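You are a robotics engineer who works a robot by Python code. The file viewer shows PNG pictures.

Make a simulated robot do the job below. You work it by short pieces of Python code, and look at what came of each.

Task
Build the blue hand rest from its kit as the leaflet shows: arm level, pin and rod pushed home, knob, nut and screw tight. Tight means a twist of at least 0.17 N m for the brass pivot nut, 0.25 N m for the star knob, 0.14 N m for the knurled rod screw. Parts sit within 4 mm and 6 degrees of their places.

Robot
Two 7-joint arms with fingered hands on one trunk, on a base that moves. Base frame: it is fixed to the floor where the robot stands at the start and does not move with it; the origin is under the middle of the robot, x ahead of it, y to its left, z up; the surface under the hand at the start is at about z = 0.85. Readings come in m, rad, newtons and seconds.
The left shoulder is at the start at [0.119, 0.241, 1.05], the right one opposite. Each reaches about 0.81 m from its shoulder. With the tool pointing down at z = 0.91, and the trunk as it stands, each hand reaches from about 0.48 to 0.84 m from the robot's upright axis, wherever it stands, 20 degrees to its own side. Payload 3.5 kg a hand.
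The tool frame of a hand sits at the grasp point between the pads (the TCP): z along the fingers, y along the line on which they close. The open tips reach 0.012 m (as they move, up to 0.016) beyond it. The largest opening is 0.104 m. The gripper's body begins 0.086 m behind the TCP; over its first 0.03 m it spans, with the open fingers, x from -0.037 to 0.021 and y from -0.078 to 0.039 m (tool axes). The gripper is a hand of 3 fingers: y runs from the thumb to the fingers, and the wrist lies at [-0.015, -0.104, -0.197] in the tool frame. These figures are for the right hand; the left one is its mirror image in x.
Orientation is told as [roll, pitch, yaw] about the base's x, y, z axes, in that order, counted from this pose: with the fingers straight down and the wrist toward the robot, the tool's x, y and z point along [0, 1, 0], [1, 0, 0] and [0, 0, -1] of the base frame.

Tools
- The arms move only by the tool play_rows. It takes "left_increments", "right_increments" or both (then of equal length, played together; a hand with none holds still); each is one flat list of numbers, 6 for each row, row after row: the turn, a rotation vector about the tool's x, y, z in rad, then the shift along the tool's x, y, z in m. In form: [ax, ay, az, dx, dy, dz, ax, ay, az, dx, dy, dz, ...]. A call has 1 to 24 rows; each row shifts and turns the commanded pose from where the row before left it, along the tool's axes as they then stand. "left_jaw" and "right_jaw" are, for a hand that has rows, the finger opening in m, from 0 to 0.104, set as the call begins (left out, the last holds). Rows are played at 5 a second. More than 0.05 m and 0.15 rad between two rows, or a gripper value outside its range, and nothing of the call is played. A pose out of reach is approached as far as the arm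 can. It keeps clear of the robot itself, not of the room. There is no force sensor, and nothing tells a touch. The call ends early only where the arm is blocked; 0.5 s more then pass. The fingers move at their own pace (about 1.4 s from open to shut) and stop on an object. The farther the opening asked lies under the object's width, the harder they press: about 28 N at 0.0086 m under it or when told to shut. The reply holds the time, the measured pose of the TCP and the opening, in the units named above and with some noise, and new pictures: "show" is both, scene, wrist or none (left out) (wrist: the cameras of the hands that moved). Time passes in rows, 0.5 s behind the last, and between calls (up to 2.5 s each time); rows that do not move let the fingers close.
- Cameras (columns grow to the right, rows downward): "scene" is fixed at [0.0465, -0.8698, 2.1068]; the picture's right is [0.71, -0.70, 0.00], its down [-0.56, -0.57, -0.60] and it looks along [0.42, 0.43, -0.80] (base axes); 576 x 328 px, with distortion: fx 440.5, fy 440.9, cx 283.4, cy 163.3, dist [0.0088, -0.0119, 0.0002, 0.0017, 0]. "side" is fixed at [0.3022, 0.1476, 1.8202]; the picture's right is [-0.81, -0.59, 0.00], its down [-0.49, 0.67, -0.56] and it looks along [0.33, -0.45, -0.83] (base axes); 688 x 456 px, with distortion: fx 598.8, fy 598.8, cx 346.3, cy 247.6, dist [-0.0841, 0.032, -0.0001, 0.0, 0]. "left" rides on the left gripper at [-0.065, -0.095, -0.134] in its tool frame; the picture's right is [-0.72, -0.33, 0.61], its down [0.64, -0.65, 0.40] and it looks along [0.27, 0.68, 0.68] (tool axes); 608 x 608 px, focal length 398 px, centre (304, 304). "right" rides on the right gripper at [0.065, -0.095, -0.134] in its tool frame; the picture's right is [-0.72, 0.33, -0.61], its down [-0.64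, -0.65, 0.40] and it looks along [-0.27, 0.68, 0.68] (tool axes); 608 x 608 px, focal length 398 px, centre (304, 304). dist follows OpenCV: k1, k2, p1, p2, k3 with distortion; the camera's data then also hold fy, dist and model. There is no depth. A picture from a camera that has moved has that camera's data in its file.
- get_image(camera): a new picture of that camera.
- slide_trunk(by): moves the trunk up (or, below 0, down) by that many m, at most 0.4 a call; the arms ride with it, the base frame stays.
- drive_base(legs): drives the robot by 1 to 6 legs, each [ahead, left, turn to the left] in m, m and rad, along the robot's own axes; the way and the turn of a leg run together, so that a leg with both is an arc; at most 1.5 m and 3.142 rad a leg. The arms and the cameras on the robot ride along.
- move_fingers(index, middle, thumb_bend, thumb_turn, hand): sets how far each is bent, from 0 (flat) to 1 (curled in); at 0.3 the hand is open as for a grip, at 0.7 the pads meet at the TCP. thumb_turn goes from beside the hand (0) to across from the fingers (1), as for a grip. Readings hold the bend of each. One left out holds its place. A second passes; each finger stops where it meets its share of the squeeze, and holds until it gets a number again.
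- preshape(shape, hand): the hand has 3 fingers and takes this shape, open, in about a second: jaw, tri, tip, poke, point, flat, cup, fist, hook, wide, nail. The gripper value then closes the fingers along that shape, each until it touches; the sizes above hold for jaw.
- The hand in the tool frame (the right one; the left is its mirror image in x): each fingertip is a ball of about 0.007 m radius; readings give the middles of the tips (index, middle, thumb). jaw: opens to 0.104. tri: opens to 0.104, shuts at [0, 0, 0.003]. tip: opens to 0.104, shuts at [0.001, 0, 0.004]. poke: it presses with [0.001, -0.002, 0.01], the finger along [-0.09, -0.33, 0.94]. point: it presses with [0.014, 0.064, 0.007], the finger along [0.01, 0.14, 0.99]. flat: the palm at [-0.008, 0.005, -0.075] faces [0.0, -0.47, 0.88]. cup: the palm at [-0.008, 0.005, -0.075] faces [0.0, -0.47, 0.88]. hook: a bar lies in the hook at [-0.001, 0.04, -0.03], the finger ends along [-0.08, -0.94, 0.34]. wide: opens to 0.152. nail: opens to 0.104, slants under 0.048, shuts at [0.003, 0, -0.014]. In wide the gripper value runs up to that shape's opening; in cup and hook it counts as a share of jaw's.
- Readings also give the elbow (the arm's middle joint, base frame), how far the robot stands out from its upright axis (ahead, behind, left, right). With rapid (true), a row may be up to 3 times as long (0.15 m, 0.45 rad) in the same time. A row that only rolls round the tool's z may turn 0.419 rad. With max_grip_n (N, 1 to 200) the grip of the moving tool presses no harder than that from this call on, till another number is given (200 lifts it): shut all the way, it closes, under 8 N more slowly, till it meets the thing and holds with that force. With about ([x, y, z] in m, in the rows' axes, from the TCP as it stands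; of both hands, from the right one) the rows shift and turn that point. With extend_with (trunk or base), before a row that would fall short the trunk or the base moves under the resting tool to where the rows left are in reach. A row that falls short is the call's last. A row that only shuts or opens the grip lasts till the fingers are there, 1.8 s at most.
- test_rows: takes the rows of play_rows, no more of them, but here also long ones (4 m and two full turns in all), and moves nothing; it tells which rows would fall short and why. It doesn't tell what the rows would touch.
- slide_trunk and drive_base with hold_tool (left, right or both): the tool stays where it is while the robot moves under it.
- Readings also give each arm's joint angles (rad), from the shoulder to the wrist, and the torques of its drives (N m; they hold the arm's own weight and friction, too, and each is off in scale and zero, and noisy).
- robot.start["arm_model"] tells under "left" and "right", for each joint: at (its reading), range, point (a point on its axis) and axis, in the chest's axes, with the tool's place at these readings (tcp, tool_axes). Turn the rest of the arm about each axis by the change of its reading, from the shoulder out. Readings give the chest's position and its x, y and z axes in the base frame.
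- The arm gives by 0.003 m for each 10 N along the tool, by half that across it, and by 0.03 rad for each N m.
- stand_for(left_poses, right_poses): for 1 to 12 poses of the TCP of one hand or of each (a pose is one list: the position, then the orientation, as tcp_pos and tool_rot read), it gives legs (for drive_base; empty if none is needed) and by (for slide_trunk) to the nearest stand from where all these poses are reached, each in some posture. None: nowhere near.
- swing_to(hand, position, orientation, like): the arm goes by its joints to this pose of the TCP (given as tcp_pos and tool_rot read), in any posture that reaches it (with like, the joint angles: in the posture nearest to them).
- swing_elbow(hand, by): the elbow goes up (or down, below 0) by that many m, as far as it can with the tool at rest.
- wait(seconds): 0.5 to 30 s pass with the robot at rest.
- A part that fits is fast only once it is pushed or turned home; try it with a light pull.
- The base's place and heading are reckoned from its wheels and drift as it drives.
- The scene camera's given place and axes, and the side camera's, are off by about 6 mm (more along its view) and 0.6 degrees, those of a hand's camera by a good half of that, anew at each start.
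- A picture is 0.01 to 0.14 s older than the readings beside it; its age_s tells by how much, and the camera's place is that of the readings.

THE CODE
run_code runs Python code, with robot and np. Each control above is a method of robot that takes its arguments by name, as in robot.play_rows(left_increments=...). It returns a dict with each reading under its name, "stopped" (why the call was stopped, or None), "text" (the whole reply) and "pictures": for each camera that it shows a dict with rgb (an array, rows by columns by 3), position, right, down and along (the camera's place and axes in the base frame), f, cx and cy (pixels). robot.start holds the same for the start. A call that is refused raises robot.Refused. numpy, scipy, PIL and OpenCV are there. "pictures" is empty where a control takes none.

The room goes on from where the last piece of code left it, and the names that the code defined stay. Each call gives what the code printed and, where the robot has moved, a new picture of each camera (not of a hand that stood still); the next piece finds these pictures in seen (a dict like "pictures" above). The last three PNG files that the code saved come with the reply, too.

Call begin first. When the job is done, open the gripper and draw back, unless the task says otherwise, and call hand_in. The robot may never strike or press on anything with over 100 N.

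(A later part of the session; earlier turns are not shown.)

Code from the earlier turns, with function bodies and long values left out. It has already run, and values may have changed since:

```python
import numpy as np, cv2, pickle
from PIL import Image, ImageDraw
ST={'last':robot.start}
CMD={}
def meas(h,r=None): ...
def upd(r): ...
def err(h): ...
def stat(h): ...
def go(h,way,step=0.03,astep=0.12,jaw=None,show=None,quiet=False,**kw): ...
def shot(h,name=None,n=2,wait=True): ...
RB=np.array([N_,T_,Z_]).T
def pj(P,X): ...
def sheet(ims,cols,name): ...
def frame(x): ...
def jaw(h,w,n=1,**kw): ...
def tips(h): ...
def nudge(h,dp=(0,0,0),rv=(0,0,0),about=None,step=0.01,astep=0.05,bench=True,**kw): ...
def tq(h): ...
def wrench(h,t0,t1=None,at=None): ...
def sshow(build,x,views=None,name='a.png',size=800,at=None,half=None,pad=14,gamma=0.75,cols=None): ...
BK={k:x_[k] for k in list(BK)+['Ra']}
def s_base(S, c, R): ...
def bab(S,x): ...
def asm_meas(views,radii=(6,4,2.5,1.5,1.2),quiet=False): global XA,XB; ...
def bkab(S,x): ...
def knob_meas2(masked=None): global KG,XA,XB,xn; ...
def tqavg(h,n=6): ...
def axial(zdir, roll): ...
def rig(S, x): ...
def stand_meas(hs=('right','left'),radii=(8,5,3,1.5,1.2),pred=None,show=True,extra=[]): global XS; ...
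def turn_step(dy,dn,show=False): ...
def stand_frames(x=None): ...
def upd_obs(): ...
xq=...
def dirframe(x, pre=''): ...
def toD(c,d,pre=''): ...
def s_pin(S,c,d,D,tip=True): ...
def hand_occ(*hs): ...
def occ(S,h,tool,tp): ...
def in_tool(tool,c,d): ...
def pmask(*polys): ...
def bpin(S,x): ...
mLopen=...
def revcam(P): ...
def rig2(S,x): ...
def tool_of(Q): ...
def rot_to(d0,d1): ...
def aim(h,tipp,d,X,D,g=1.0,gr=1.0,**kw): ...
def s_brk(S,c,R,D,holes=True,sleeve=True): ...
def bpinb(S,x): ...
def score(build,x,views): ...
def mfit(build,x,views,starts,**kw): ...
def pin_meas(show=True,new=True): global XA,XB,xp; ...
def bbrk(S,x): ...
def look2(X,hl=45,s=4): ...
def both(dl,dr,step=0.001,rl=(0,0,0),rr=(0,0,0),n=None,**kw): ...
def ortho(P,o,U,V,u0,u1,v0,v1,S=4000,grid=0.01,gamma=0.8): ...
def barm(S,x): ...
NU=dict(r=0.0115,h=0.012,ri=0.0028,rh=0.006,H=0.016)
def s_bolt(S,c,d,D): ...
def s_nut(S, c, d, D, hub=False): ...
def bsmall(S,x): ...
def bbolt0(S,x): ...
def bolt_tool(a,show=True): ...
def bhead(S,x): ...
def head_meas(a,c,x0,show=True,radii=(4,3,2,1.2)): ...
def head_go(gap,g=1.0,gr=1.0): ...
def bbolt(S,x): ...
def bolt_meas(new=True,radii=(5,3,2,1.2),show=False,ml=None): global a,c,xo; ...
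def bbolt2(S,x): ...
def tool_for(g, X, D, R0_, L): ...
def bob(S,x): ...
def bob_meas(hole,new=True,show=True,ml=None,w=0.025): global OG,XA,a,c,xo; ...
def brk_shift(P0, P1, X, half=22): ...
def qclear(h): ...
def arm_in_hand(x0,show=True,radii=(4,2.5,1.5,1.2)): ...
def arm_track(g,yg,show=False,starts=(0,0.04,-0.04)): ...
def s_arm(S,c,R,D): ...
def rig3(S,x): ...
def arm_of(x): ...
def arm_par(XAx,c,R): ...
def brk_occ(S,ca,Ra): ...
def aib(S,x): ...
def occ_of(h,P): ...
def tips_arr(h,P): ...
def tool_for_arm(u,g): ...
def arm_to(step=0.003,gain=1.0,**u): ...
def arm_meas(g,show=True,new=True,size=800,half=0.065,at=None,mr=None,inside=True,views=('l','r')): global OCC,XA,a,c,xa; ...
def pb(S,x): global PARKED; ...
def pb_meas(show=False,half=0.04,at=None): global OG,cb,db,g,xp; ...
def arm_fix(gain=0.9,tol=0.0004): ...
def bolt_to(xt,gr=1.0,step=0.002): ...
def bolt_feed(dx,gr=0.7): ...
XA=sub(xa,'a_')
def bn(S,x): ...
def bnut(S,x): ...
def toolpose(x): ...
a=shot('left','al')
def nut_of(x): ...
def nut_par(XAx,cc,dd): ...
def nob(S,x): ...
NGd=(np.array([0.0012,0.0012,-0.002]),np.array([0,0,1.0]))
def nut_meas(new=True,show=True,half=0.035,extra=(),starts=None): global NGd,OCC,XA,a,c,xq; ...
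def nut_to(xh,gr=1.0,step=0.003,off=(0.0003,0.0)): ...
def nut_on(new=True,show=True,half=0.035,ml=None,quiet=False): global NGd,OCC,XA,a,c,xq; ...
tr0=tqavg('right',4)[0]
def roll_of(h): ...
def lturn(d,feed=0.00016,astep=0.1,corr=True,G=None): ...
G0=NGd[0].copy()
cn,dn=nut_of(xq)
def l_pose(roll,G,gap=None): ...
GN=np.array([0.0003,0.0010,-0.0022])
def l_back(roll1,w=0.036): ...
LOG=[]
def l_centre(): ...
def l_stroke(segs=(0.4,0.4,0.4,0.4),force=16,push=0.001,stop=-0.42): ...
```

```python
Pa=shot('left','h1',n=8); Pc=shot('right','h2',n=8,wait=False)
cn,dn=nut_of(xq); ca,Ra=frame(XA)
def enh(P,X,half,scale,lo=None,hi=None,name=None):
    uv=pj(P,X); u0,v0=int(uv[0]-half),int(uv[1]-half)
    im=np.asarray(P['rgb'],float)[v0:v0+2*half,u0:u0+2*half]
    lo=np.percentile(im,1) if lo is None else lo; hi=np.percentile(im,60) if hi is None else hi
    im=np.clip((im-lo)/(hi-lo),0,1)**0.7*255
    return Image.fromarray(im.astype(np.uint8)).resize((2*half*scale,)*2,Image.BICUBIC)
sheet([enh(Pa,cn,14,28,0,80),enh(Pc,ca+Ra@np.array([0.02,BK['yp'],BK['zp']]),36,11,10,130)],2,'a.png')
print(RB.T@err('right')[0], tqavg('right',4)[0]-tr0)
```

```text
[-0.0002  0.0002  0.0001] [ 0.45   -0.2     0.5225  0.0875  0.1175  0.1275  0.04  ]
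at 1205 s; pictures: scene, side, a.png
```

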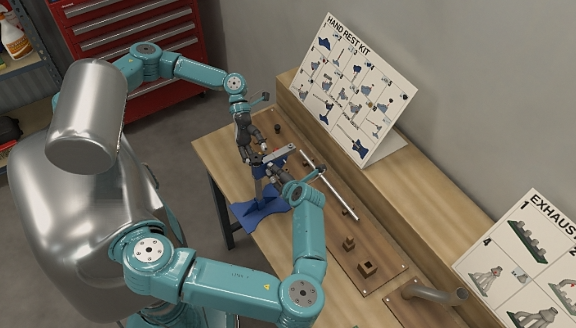

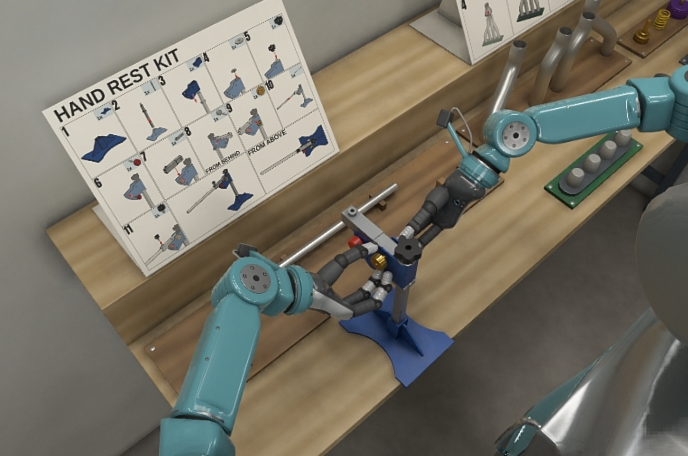

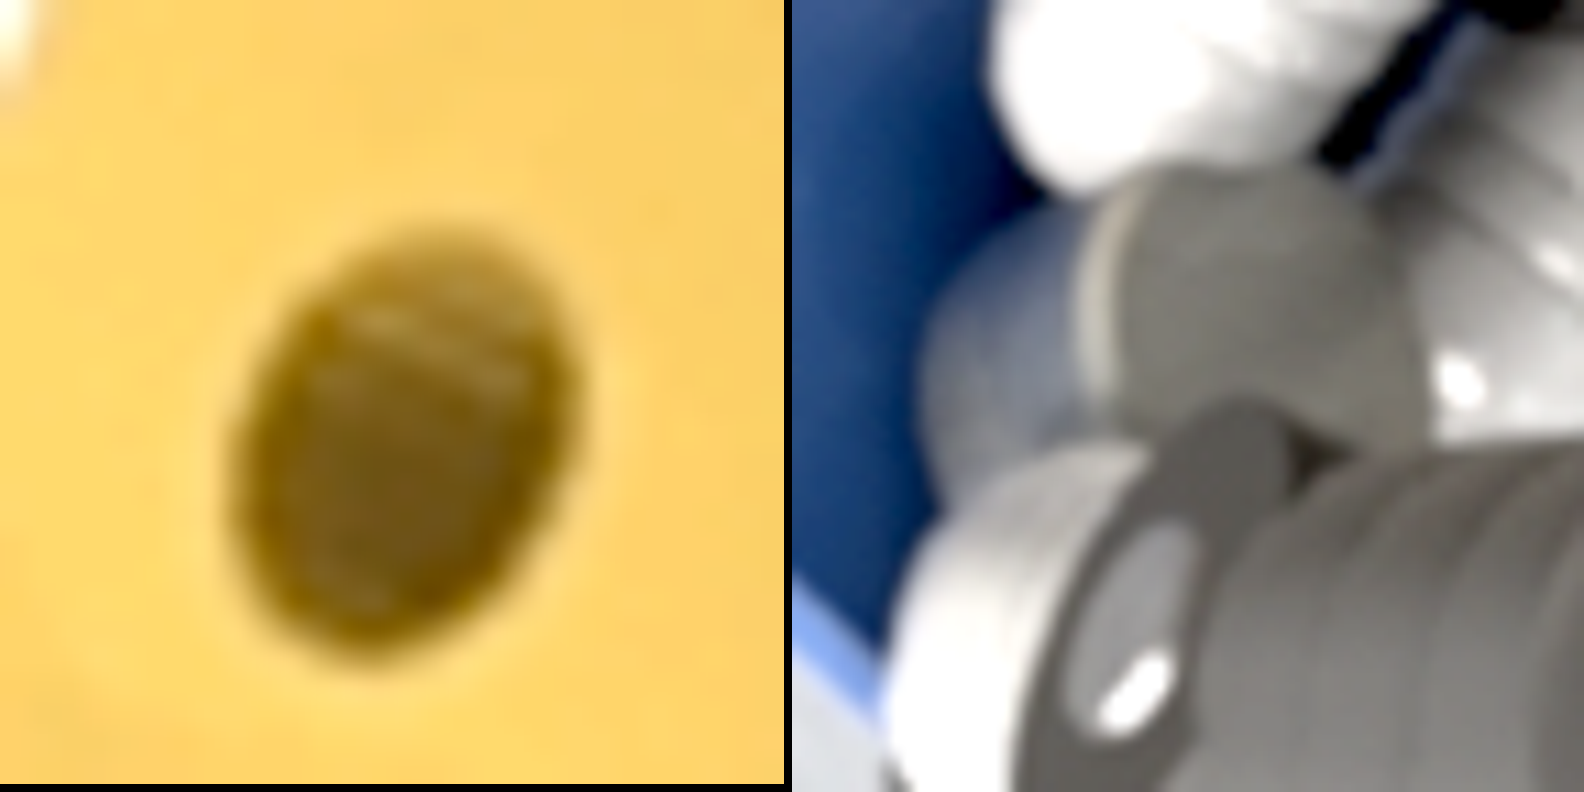

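```python
l_centre(); jaw('left',0.026,1); jaw('left',0.0,3,max_grip_n=16)
gap=nut_on(show=False); ca,Ra=frame(XA)
t0=tqavg('left',3)[0]; r0=tqavg('right',3)[0]
for s_ in (-0.0015,-0.0015):
    nudge('left',Ra[:,0]*s_,bench=False,step=0.001,quiet=True)
    gap=nut_on(show=False)
    print((tqavg('left',3)[0]-t0).round(2),(tqavg('right',3)[0]-r0).round(2),(RB.T@err('left')[0]*1000).round(1))
```

```text
t 1208 gap 1.9 mm lat [ 0.2 -0.1] tilt [ 0.001 -0.003] bx -0.5 brk n 0.5665 t -0.1815 yaw -1.567 in tool [ 0.6  1.7 -2.6] [-0.003  0.006  1.   ]
t 1212 gap 1.9 mm lat [ 0.2 -0.1] tilt [-0.    -0.003] bx -0.6 brk n 0.5664 t -0.1812 yaw -1.567 in tool [ 0.2  1.9 -2.8] [-0.001  0.006  1.   ]
[ 0.07  0.9  -0.12 -0.42 -0.03 -0.1   0.03] [ 0.27  0.88 -0.09 -0.53 -0.13 -0.    0.04] [ 0.8 -0.9  0.8]
t 1216 gap 2.5 mm lat [0.2 0. ] tilt [-0.001 -0.002] bx -0.5 brk n 0.5662 t -0.1806 yaw -1.569 in tool [ 0.6  1.7 -2.3] [0.    0.008 1.   ]
[ 0.43  1.74  0.   -0.68 -0.11 -0.17  0.05] [ 0.24  1.65  0.01 -1.11 -0.12  0.01  0.02] [ 0.2 -1.1 -0.4]
at 1219 s; pictures: scene, left, side
```

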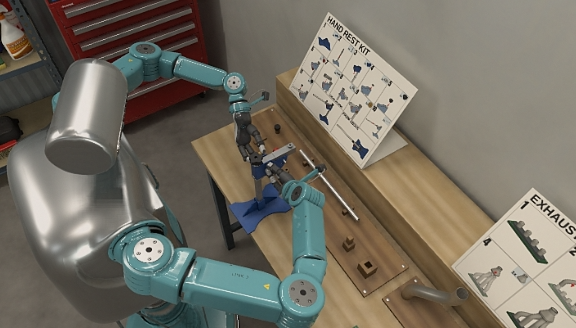

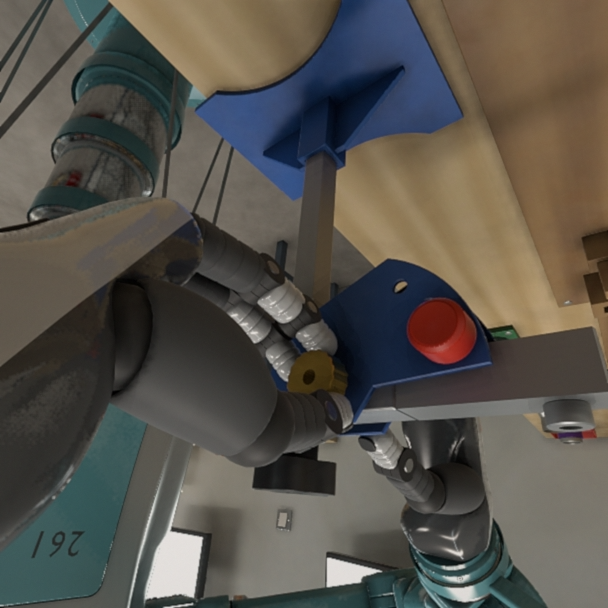

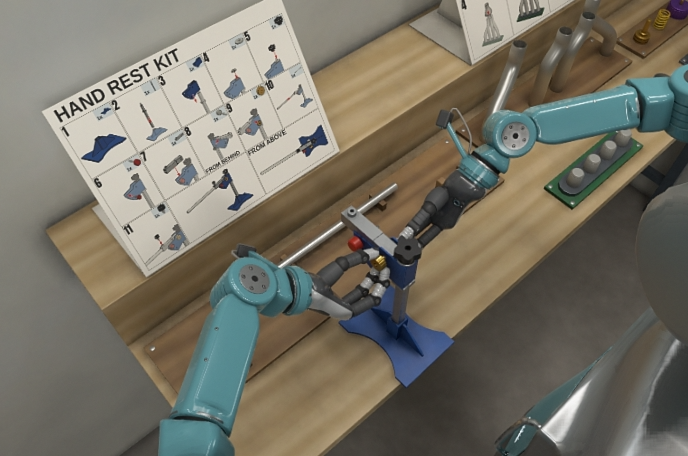

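```python
nudge('left',Ra[:,0]*0.004,bench=False,step=0.001,quiet=True)
gap=nut_on(show=False)
out=[]
for d in (0.4,0.4,0.4,0.4):
    lturn(d,G=GN); out.append((round(roll_of('left'),2),round(float(tq('left')[6]),2),round(float(tq('right')[6]),2)))
print(out); LOG.append(out)
l_back(2.1); gap=nut_on(ml=mLopen,show=False)
for k in range(2):
    o=l_stroke(stop=-0.47)
    if o[-1][1]<-0.47: break
    l_back(2.1); gap=nut_on(ml=mLopen)
```

```text
t 1220 gap 3.1 mm lat [0.1 0.1] tilt [-0.002 -0.001] bx -0.7 brk n 0.5663 t -0.1838 yaw -1.553 in tool [ 1.4  2.5 -2.9] [-0.013  0.005  1.   ]
[(1.7, -0.24, 0.06), (1.3, -0.27, 0.04), (0.9, -0.27, -0.11), (0.5, -0.31, -0.05)]
t 1234 gap 1.6 mm lat [ 0.1 -0.1] tilt [-0.002 -0.002] bx -0.6 brk n 0.5658 t -0.1819 yaw -1.562 in tool [ 0.3  2.4 -2.3] [0.011 0.006 1.   ]
[(1.7, -0.17, -0.04), (1.3, -0.22, -0.12), (0.9, -0.14, -0.08), (0.5, -0.13, -0.1)] w 0.0182 0.0084
t 1251 gap 0.8 mm lat [0.2 0. ] tilt [-0.001  0.001] bx -0.3 brk n 0.5659 t -0.1819 yaw -1.566 in tool [ 0.8  1.4 -1.8] [0.001 0.007 1.   ]
[(1.7, -0.13, -0.01), (1.3, -0.18, -0.04), (0.9, -0.25, -0.05), (0.5, -0.24, -0.03)] w 0.0175 0.009
t 1271 gap 0.5 mm lat [ 0.3 -0. ] tilt [0. 0.] bx 0.4 brk n 0.5661 t -0.1820 yaw -1.564 in tool [-0.4  1.1 -1.5] [-0.006  0.012  1.   ]
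at 1271 s; pictures: scene, left, side, a.png
```

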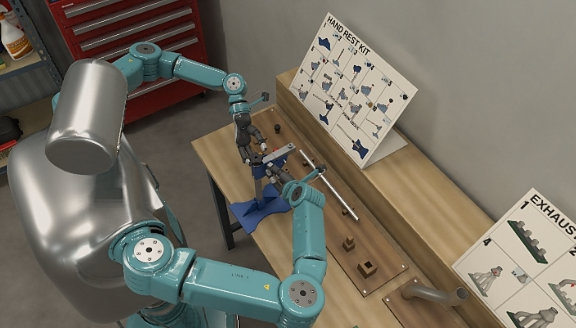

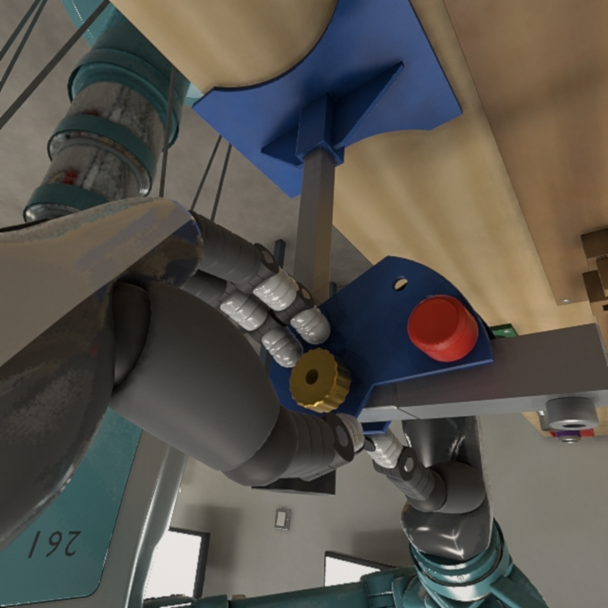

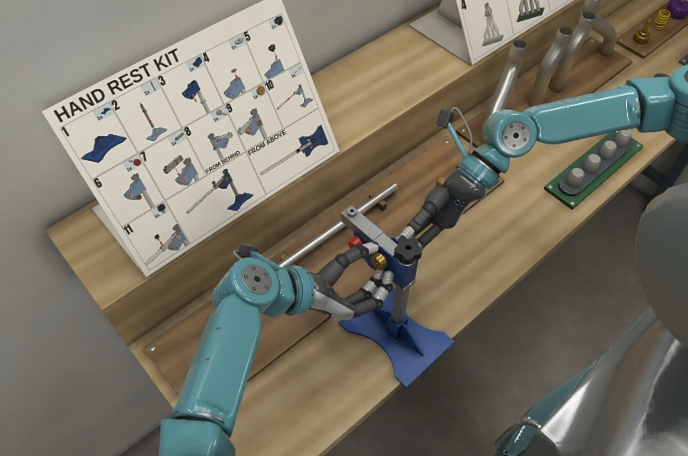

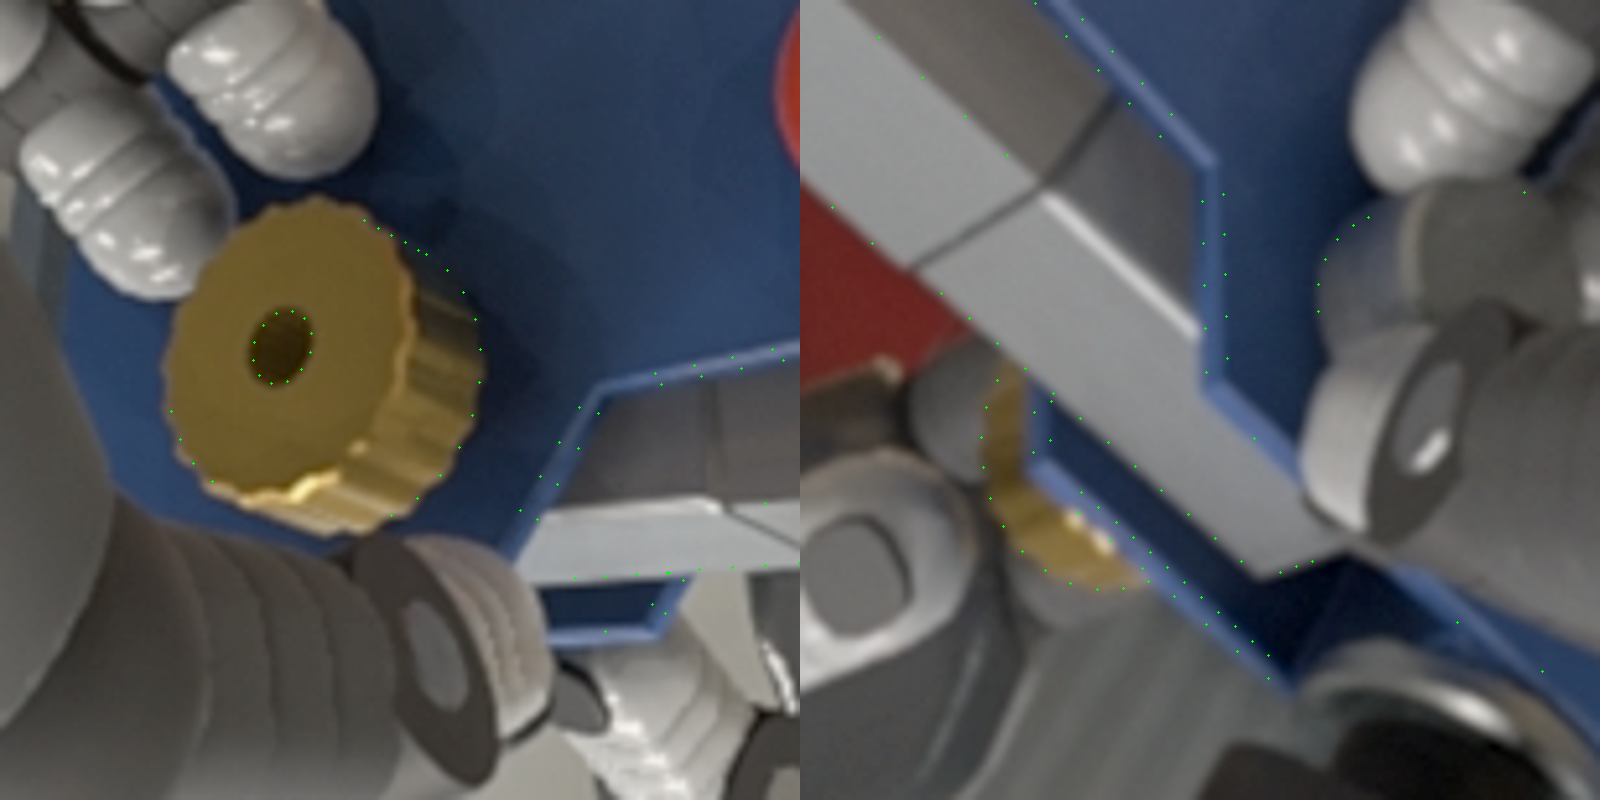

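```python
for h in ('left','right'):
    m=robot.start['arm_model'][h]
    Tax=np.array(m['tool_axes']); ax=np.array(m['axis'][6]); pt_=np.array(m['point'][6]); tcp=np.array(m['tcp'])
    print(h,'rows-as-axes',(Tax@ax).round(3),(Tax@(pt_-tcp)).round(3),' cols',(Tax.T@ax).round(3),(Tax.T@(pt_-tcp)).round(3), m['range'][4:])
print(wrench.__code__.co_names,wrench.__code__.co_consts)
```

```text
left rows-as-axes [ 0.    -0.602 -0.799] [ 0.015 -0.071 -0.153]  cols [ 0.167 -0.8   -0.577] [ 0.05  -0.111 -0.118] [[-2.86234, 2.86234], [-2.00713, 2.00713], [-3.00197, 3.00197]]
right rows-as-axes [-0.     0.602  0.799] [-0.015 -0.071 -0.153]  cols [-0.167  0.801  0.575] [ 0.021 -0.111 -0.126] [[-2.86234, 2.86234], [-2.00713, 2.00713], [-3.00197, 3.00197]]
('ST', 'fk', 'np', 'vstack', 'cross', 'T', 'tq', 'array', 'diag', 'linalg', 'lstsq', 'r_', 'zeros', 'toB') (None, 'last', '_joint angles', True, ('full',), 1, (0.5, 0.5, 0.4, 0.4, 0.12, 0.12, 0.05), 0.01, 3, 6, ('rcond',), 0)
at 1271 s; pictures: none, as the robot has not moved
```

```python
jaw('right',0.0,3,max_grip_n=22); tips('right')
def l_stroke(segs=(0.4,0.4,0.4,0.4),force=22,push=0.0005,stop=-0.47):
    l_centre()
    jaw('left',0.026,1)
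    jaw('left',0.0,3,max_grip_n=force)
    ca,Ra=frame(XA)
    if push: nudge('left',Ra[:,0]*push,bench=False,quiet=True)
    out=[]
    for d in segs:
        e=lturn(d,G=GN)
        T=[]
        for j in range(2):
            upd(robot.wait(seconds=0.5)); T.append((tq('left')[6],tq('right')[6]))
        t7,r7=np.mean(T,0)
        out.append((round(roll_of('left'),2),round(float(t7),2),round(float(r7),2)))
        if t7<stop: break
    LOG.append(out); print(out,'w',ST['last']['left_width'],ST['last']['right_width']); tips('left')
    return out
for k in range(2):
    o=l_stroke(segs=(0.3,0.3,0.3,0.35,0.35),stop=-0.45)
    if o[-1][1]<-0.45: break
    l_back(2.1); gap=nut_on(ml=mLopen)
```

```text
tri w 0.0082 [[0.0095, 0.0109, 0.0036], [-0.0082, 0.0113, 0.0049], [-0.0001, -0.0121, 0.0034]] [0.67, 0.66, 0.67, 1.0]
[(1.8, -0.18, -0.04), (1.5, -0.29, -0.01), (1.2, -0.21, -0.04), (0.85, -0.29, 0.0), (0.5, -0.34, -0.02)] w 0.0151 0.0097
tri w 0.0151 [[-0.0089, 0.0148, 0.003], [0.0082, 0.0143, 0.0042], [-0.0002, -0.0163, 0.0029]] [0.64, 0.64, 0.64, 1.0]
t 1294 gap 0.0 mm lat [0.2 0. ] tilt [-0.001  0.001] bx -0.1 brk n 0.5661 t -0.1818 yaw -1.562 in tool [ 0.8  0.5 -2. ] [-0.001  0.004  1.   ]
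[(1.8, -0.18, 0.01), (1.5, -0.12, -0.01), (1.2, -0.18, 0.02), (0.85, -0.22, 0.03), (0.5, -0.28, 0.0)] w 0.0147 0.0089
tri w 0.0147 [[-0.0102, 0.0134, 0.0042], [0.0083, 0.0155, 0.0028], [-0.0002, -0.0165, 0.0031]] [0.64, 0.64, 0.64, 1.0]
t 1317 gap 0.0 mm lat [ 0.2 -0. ] tilt [-0.001 -0.001] bx 0.3 brk n 0.5658 t -0.1822 yaw -1.559 in tool [ 0.2  2.  -0.8] [-0.008  0.009  1.   ]
at 1317 s; pictures: scene, side, a.png
```

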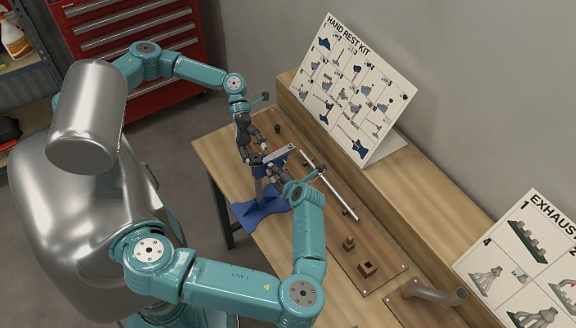

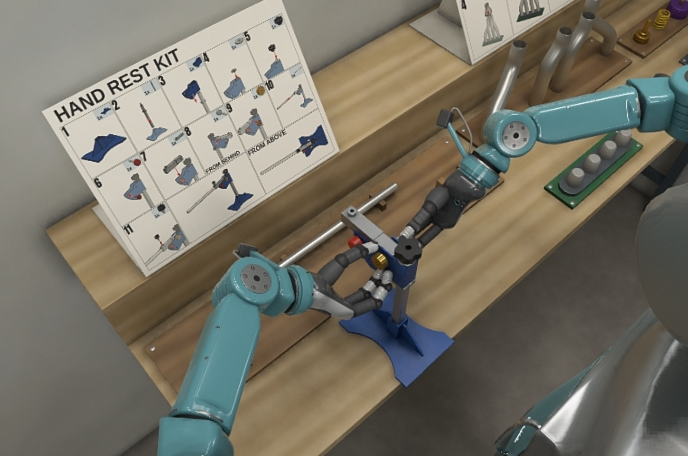

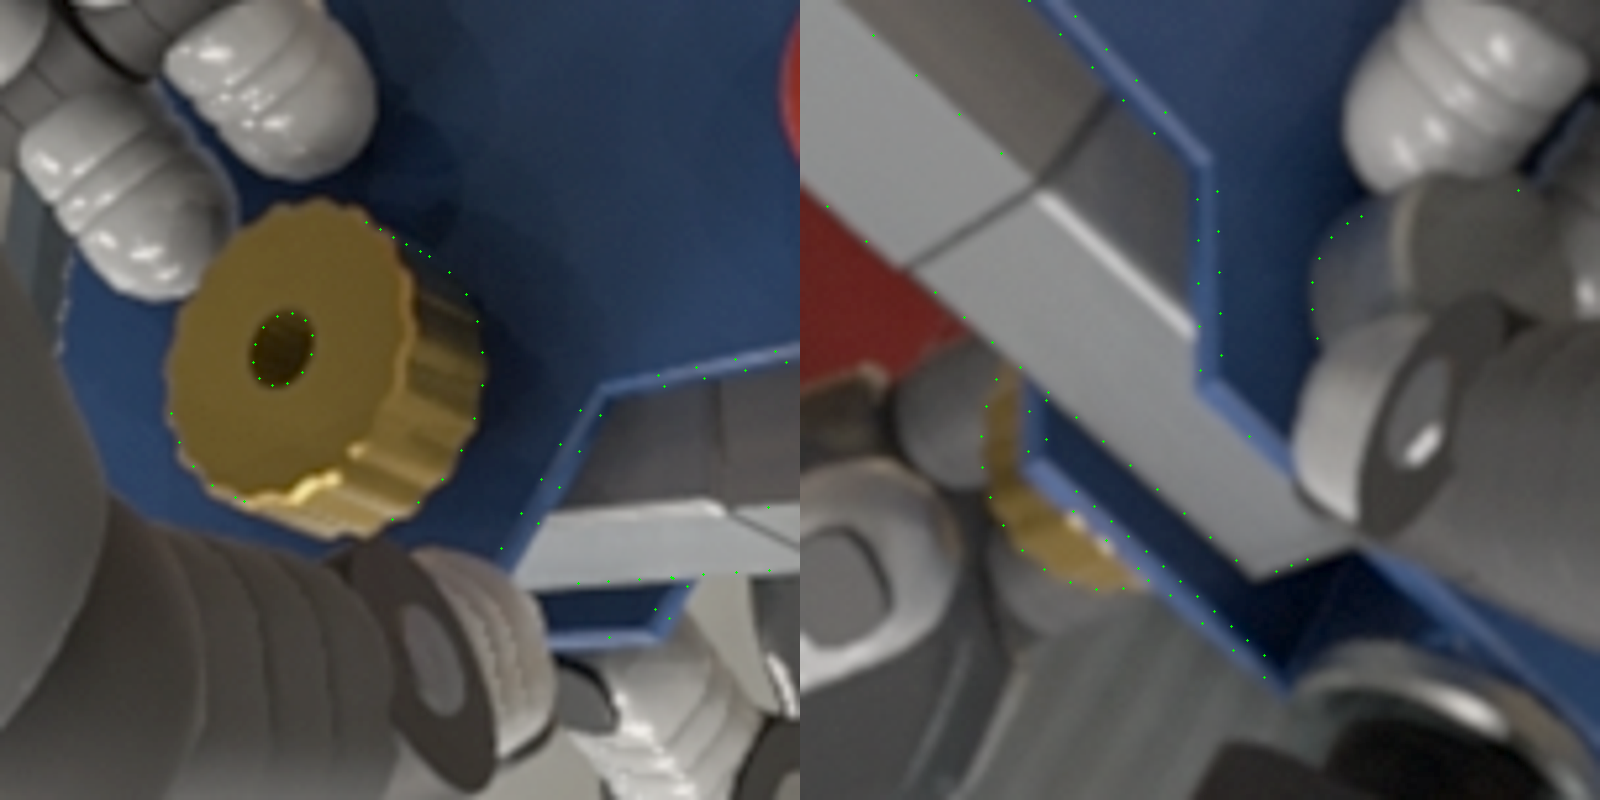

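```python
for k in range(2):
    o=l_stroke(segs=(0.3,0.3,0.3,0.35,0.35),stop=-0.45,push=0)
    if o[-1][1]<-0.45: break
    l_back(2.1); gap=nut_on(ml=mLopen)
tips('right')
```

```text
[(1.8, -0.17, -0.07), (1.5, -0.15, -0.03), (1.2, -0.21, -0.04), (0.85, -0.23, -0.01), (0.5, -0.23, -0.01)] w 0.015 0.0084
tri w 0.015 [[-0.0094, 0.0138, 0.0051], [0.0072, 0.0145, 0.0041], [0.0008, -0.0155, 0.0032]] [0.64, 0.65, 0.63, 1.0]
t 1337 gap -0.1 mm lat [ 0.2 -0. ] tilt [-0.003 -0.001] bx 0.3 brk n 0.5657 t -0.1820 yaw -1.563 in tool [-0.4  0.3 -1.5] [0.001 0.009 1.   ]
[(1.8, -0.18, -0.05), (1.5, -0.21, -0.05), (1.2, -0.24, -0.06), (0.85, -0.3, 0.01), (0.5, -0.24, -0.04)] w 0.0182 0.0082
tri w 0.0182 [[-0.0099, 0.015, 0.0042], [0.0095, 0.0167, 0.0034], [-0.0008, -0.0146, 0.0024]] [0.64, 0.64, 0.62, 1.0]
t 1356 gap -0.3 mm lat [ 0.2 -0. ] tilt [-0.002 -0.   ] bx -0.2 brk n 0.5660 t -0.1822 yaw -1.562 in tool [ 1.5  0.5 -1.9] [-0.009  0.009  1.   ]
tri w 0.0082 [[0.0089, 0.0102, 0.0046], [-0.008, 0.0106, 0.0051], [-0.0006, -0.0126, 0.0026]] [0.67, 0.66, 0.66, 1.0]
at 1356 s; pictures: scene, side, a.png
```

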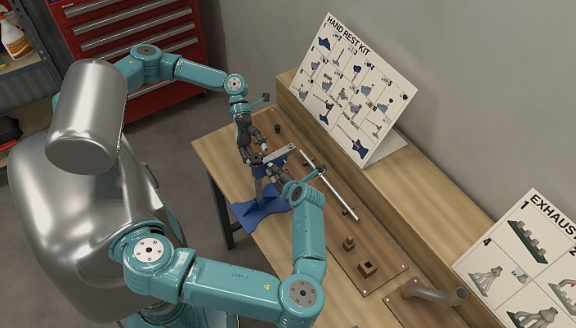

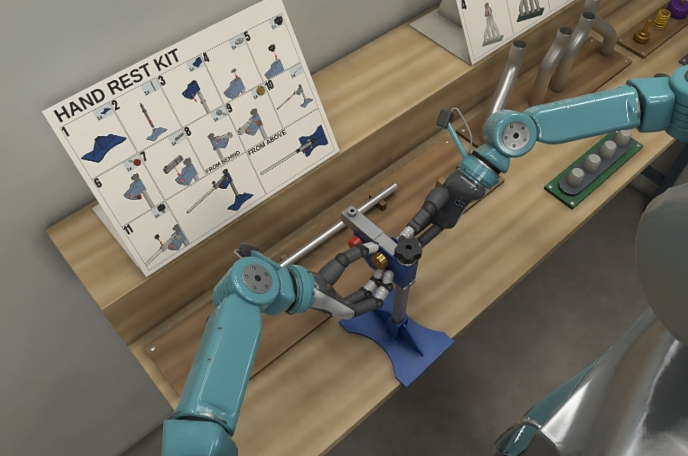

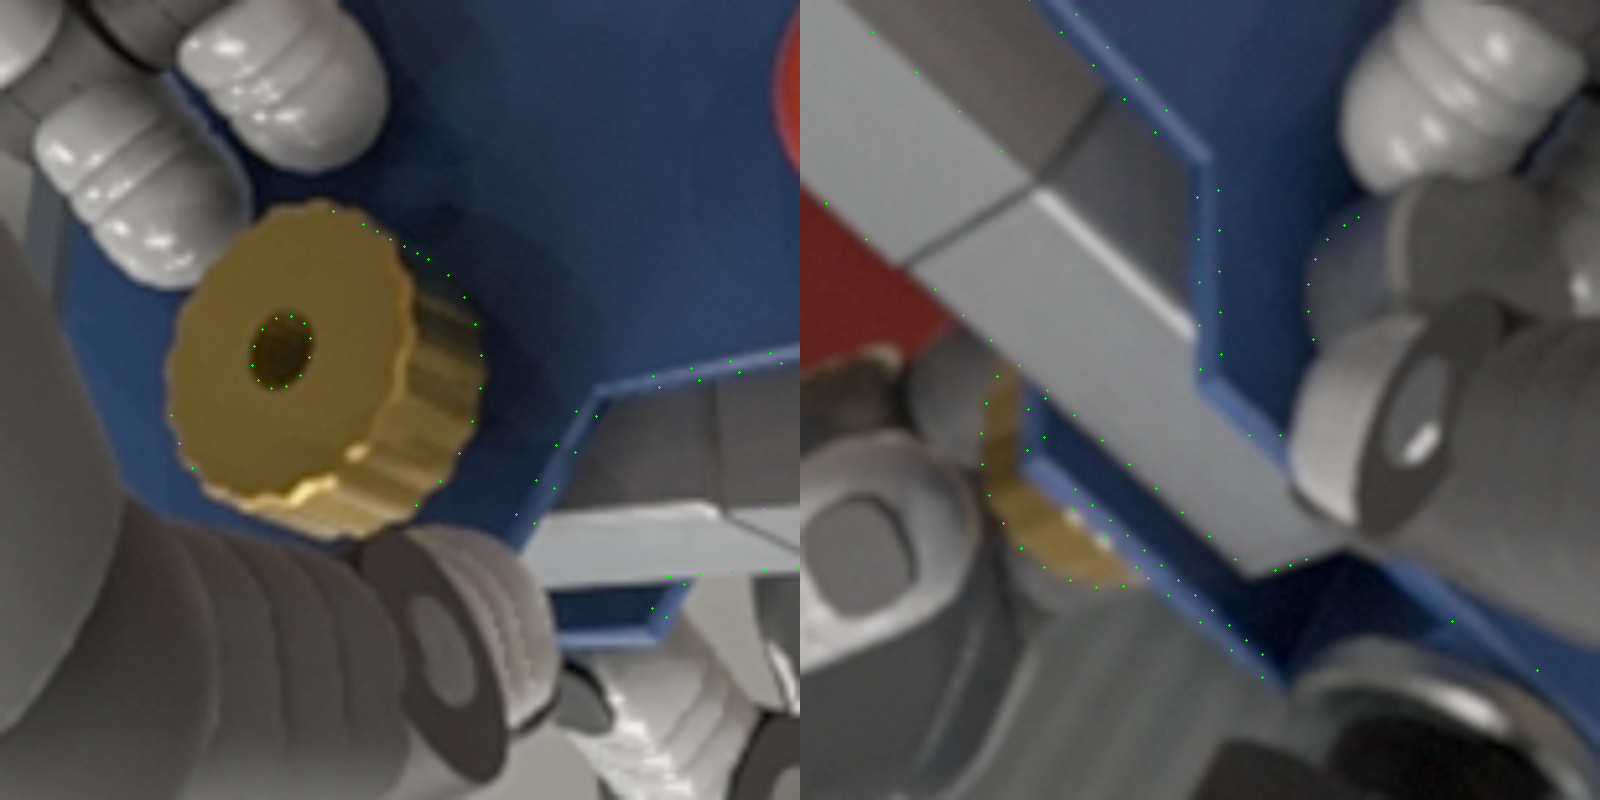

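```python
for k in range(3):
    o=l_stroke(segs=(0.3,0.3,0.3,0.35,0.35),stop=-0.45,push=0)
    if o[-1][1]<-0.45: break
    l_back(2.1); gap=nut_on(ml=mLopen)
tips('right')
```

```text
[(1.8, -0.21, 0.05), (1.5, -0.19, 0.03), (1.2, -0.19, -0.04), (0.85, -0.15, -0.01), (0.5, -0.26, -0.08)] w 0.0156 0.0081
tri w 0.0156 [[-0.0096, 0.0137, 0.003], [0.0086, 0.0149, 0.0046], [0.0001, -0.016, 0.0033]] [0.65, 0.64, 0.63, 1.0]
t 1378 gap -0.5 mm lat [0.2 0.1] tilt [-0.002  0.001] bx 0.1 brk n 0.5659 t -0.1824 yaw -1.566 in tool [-0.4  0.9 -2.7] [0.005 0.011 1.   ]
[(1.8, -0.17, -0.06), (1.5, -0.2, -0.03), (1.2, -0.14, -0.08), (0.85, -0.19, 0.03), (0.5, -0.17, -0.02)] w 0.0176 0.0081
tri w 0.0176 [[-0.0097, 0.015, 0.0038], [0.0078, 0.0134, 0.0049], [-0.0014, -0.0159, 0.0028]] [0.64, 0.65, 0.62, 1.0]
t 1400 gap -0.6 mm lat [0.3 0.1] tilt [-0.     0.002] bx -0.2 brk n 0.5666 t -0.1820 yaw -1.568 in tool [ 0.   1.2 -3. ] [-0.006  0.003  1.   ]
[(1.8, -0.13, -0.07), (1.5, -0.16, -0.06), (1.2, -0.15, -0.03), (0.85, -0.07, -0.01), (0.5, -0.11, -0.01)] w 0.0157 0.0077
tri w 0.0157 [[-0.0091, 0.0151, 0.0042], [0.009, 0.015, 0.0035], [-0.0008, -0.0159, 0.0032]] [0.64, 0.65, 0.63, 1.0]
t 1421 gap -0.7 mm lat [0.2 0.1] tilt [-0.002  0.001] bx -0.2 brk n 0.5661 t -0.1821 yaw -1.569 in tool [ 1.   0.5 -2.4] [-0.002  0.006  1.   ]
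tri w 0.0086 [[0.0089, 0.0115, 0.0024], [-0.0094, 0.0109, 0.0052], [-0.0015, -0.0117, 0.0033]] [0.67, 0.67, 0.66, 1.0]
at 1421 s; pictures: scene, side, a.png
```

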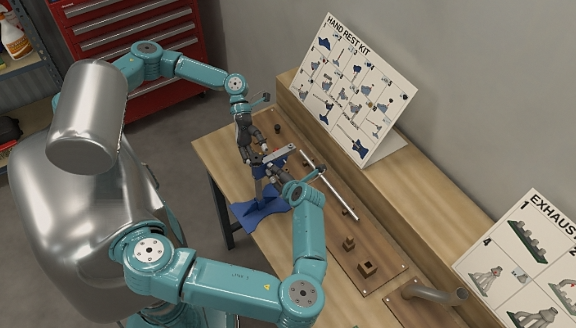

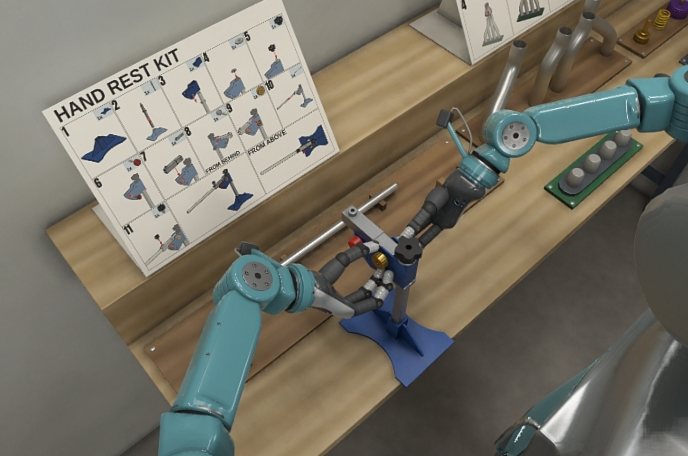

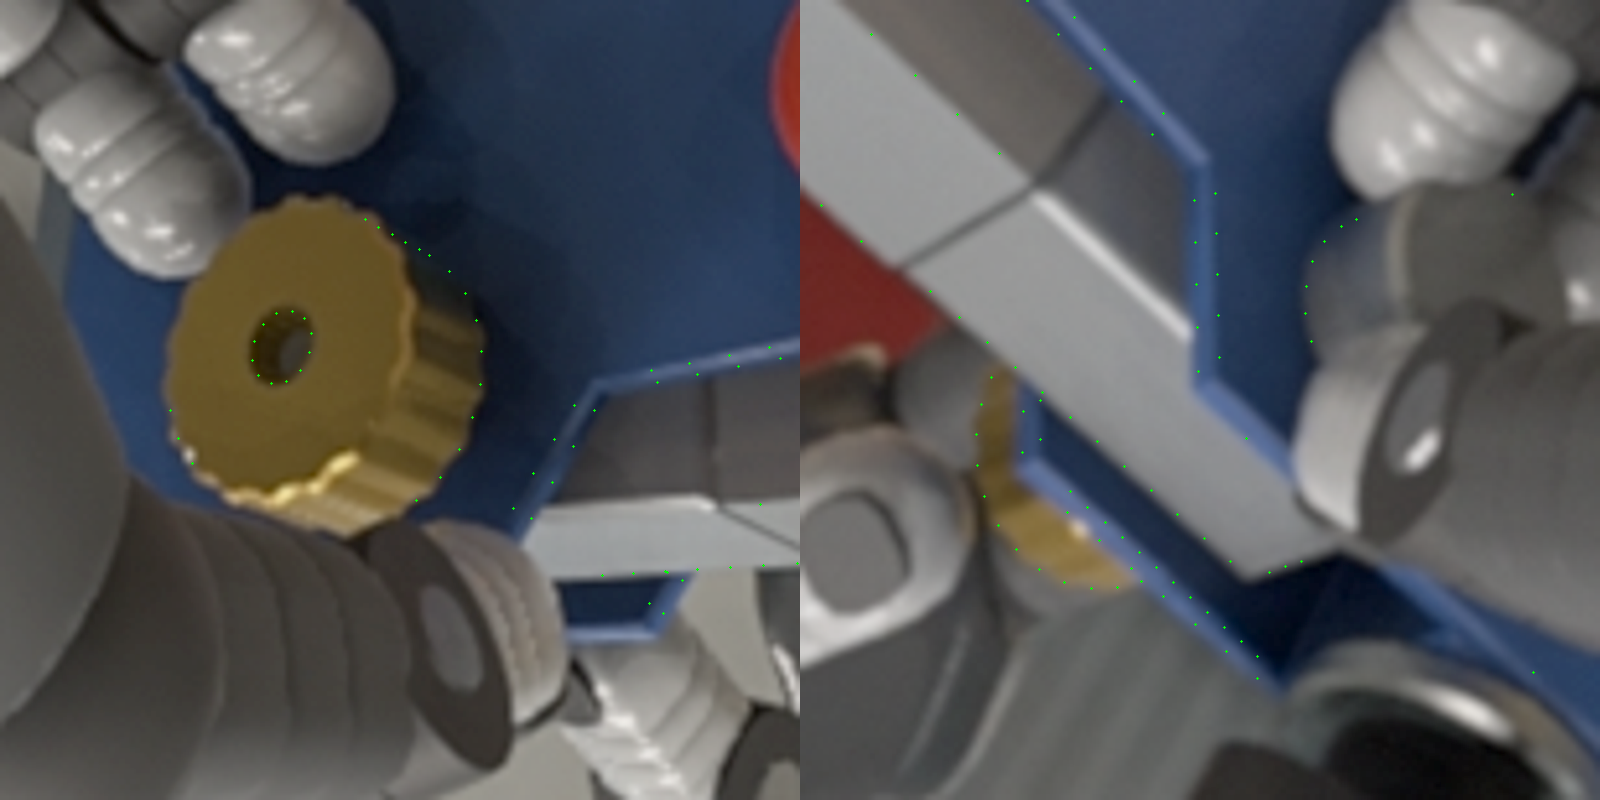

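```python
for k in range(3):
    o=l_stroke(segs=(0.3,0.3,0.3,0.35,0.35),stop=-0.42,push=0)
    if o[-1][1]<-0.42: break
    l_back(2.1); gap=nut_on(ml=mLopen)
tips('right')
```

```text
[(1.8, -0.24, -0.04), (1.5, -0.19, -0.04), (1.2, -0.22, -0.05), (0.85, -0.15, 0.01), (0.5, -0.17, -0.03)] w 0.019 0.0089
tri w 0.019 [[-0.0086, 0.0153, 0.0028], [0.0094, 0.0152, 0.0049], [0.0005, -0.016, 0.0023]] [0.64, 0.64, 0.62, 1.0]
t 1444 gap -0.5 mm lat [0.3 0.1] tilt [-0.001 -0.   ] bx -1.8 brk n 0.5663 t -0.1826 yaw -1.567 in tool [-0.4  1.3 -1.3] [-0.003  0.005  1.   ]
[(1.8, -0.2, -0.03), (1.5, -0.21, -0.02), (1.2, -0.23, -0.04), (0.85, -0.26, -0.01), (0.5, -0.27, -0.02)] w 0.0146 0.0077
tri w 0.0146 [[-0.0089, 0.0143, 0.0039], [0.0076, 0.0144, 0.0035], [0.0014, -0.0158, 0.0031]] [0.64, 0.64, 0.64, 1.0]
t 1466 gap -0.7 mm lat [0.1 0.1] tilt [-0.002  0.002] bx -0.5 brk n 0.5661 t -0.1823 yaw -1.567 in tool [-0.3  1.9 -2.1] [-0.006  0.009  1.   ]
[(1.8, -0.19, -0.04), (1.5, -0.22, 0.0), (1.2, -0.22, 0.01), (0.85, -0.2, 0.06), (0.5, -0.18, -0.03)] w 0.0157 0.0083
tri w 0.0157 [[-0.0093, 0.0141, 0.0041], [0.0087, 0.0152, 0.0041], [-0.0007, -0.0154, 0.0031]] [0.64, 0.64, 0.64, 1.0]
t 1488 gap -0.4 mm lat [0.2 0.1] tilt [-0.001  0.001] bx -0.5 brk n 0.5663 t -0.1829 yaw -1.566 in tool [-0.1  1.6 -1.2] [-0.001  0.011  1.   ]
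tri w 0.0079 [[0.0097, 0.0109, 0.0048], [-0.0106, 0.0105, 0.0053], [0.0008, -0.0123, 0.0027]] [0.67, 0.67, 0.67, 1.0]
at 1488 s; pictures: scene, side, a.png
```

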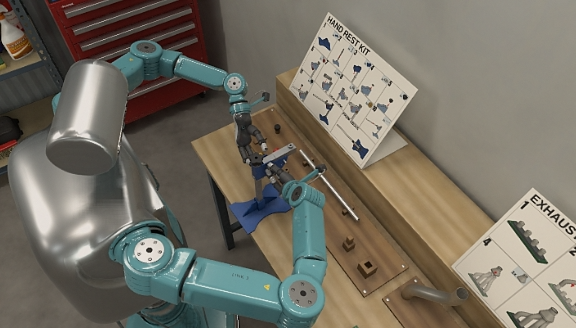

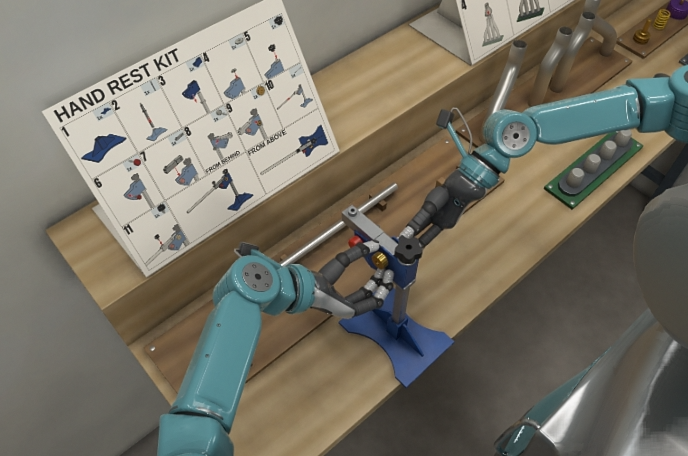

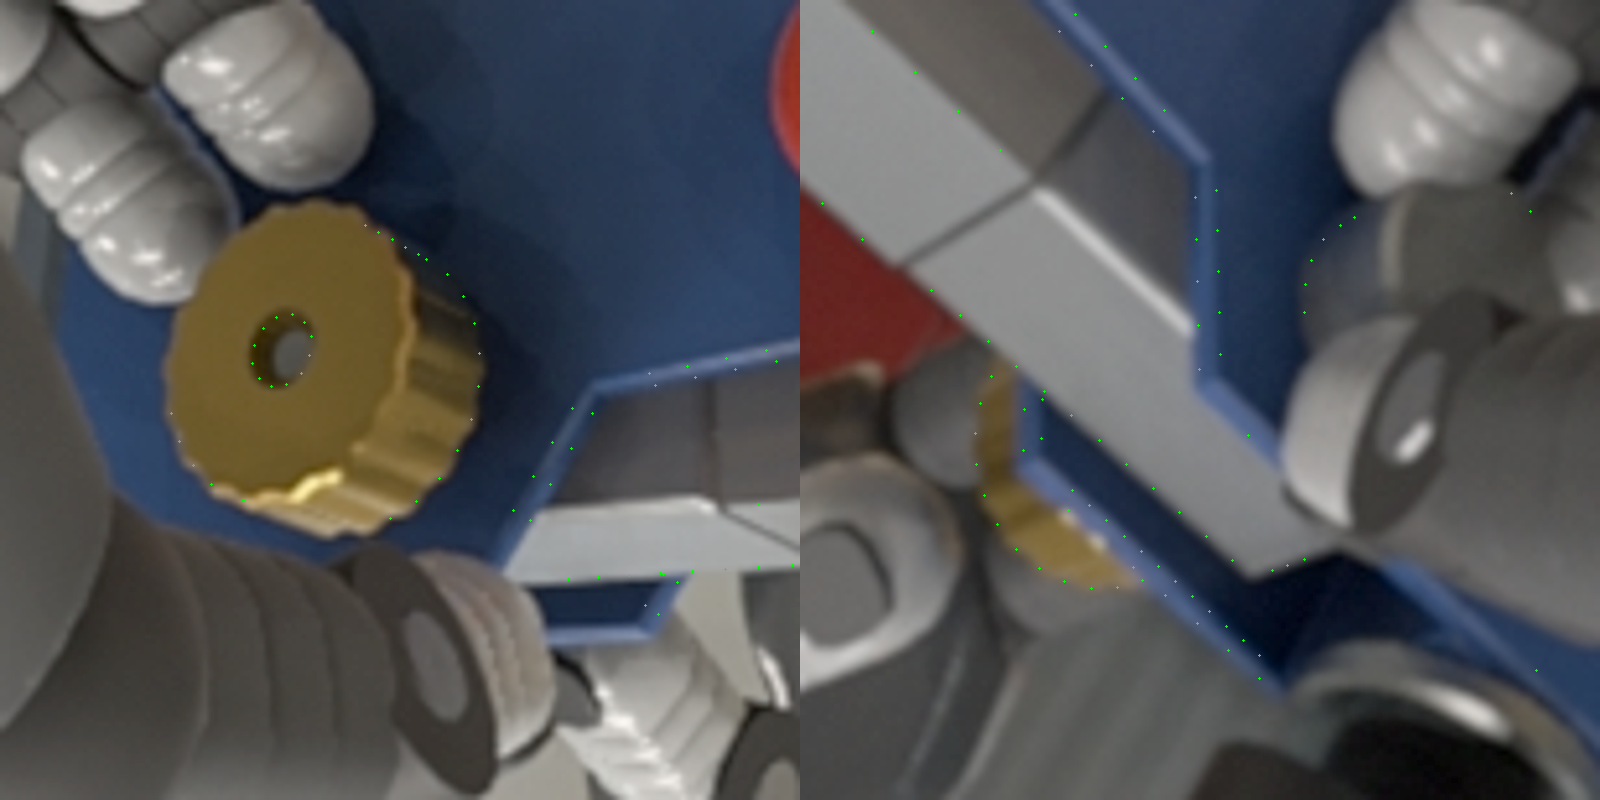

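```python
for k in range(3):
    o=l_stroke(segs=(0.3,0.3,0.3,0.35,0.35),stop=-0.42,push=0)
    if o[-1][1]<-0.42: break
    l_back(2.1); gap=nut_on(ml=mLopen)
tips('right'); stat('right')
```

```text
[(1.8, -0.29, -0.04), (1.5, -0.24, -0.04), (1.2, -0.17, -0.01), (0.85, -0.27, 0.08), (0.5, -0.27, 0.1)] w 0.0152 0.0073
tri w 0.0152 [[-0.0095, 0.014, 0.0045], [0.0092, 0.0137, 0.0043], [-0.0004, -0.0176, 0.003]] [0.65, 0.65, 0.62, 1.0]
t 1512 gap -0.5 mm lat [0.2 0.1] tilt [-0.001  0.002] bx -0.2 brk n 0.5666 t -0.1829 yaw -1.564 in tool [-0.2  0.9 -2.9] [-0.004  0.003  1.   ]
[(1.8, -0.21, 0.06), (1.5, -0.14, 0.02), (1.2, -0.28, -0.01), (0.85, -0.01, -0.11), (0.5, 0.27, 0.16)] w 0.0003 0.0076
tri w 0.0003 [[-0.008, 0.0115, 0.0049], [0.0065, 0.0062, 0.0039], [0.0066, 0.0036, -0.0024]] [0.64, 0.7, 0.75, 1.0]
t 1540 gap -1.0 mm lat [ 0.2 -0.1] tilt [-0.001 -0.001] bx 0.1 brk n 0.5662 t -0.1810 yaw -1.573 in tool [ 1.   1.8 -3. ] [ 0.02  -0.007  1.   ]
[(1.8, -0.1, -0.44), (1.5, -0.24, -0.3), (1.2, -0.15, -0.28), (0.85, -0.11, -0.04), (0.5, -0.17, -0.09)] w 0.0 0.0
tri w 0.0 [[-0.0059, -0.0072, -0.0016], [0.0104, -0.0075, -0.0035], [0.0002, 0.0195, -0.0089]] [0.74, 0.75, 0.8, 1.0]
t 1573 gap 2.4 mm lat [ 0.2 -0. ] tilt [ 0. -0.] bx -0.0 brk n 0.5664 t -0.1825 yaw -1.566 in tool [ 2.   1.3 -4.7] [-0.007 -0.015  1.   ]
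tri w 0.0 [[0.0055, -0.0065, -0.0014], [-0.0099, -0.0094, -0.0031], [-0.0006, 0.0177, -0.0077]] [0.74, 0.75, 0.78, 1.0]
right t 1572.8 p [ 0.5391 -0.3324  1.0827] rpy [ 1.299  1.497 -0.449] w 0.0 err mm [-0.7 -0.8  1.2] mrad [-0. -6. -0.] q [1.389, 0.864, -1.593, 1.836, 2.058, -0.716, 2.112]
at 1574 s; pictures: scene, right, left, side, a.png
```

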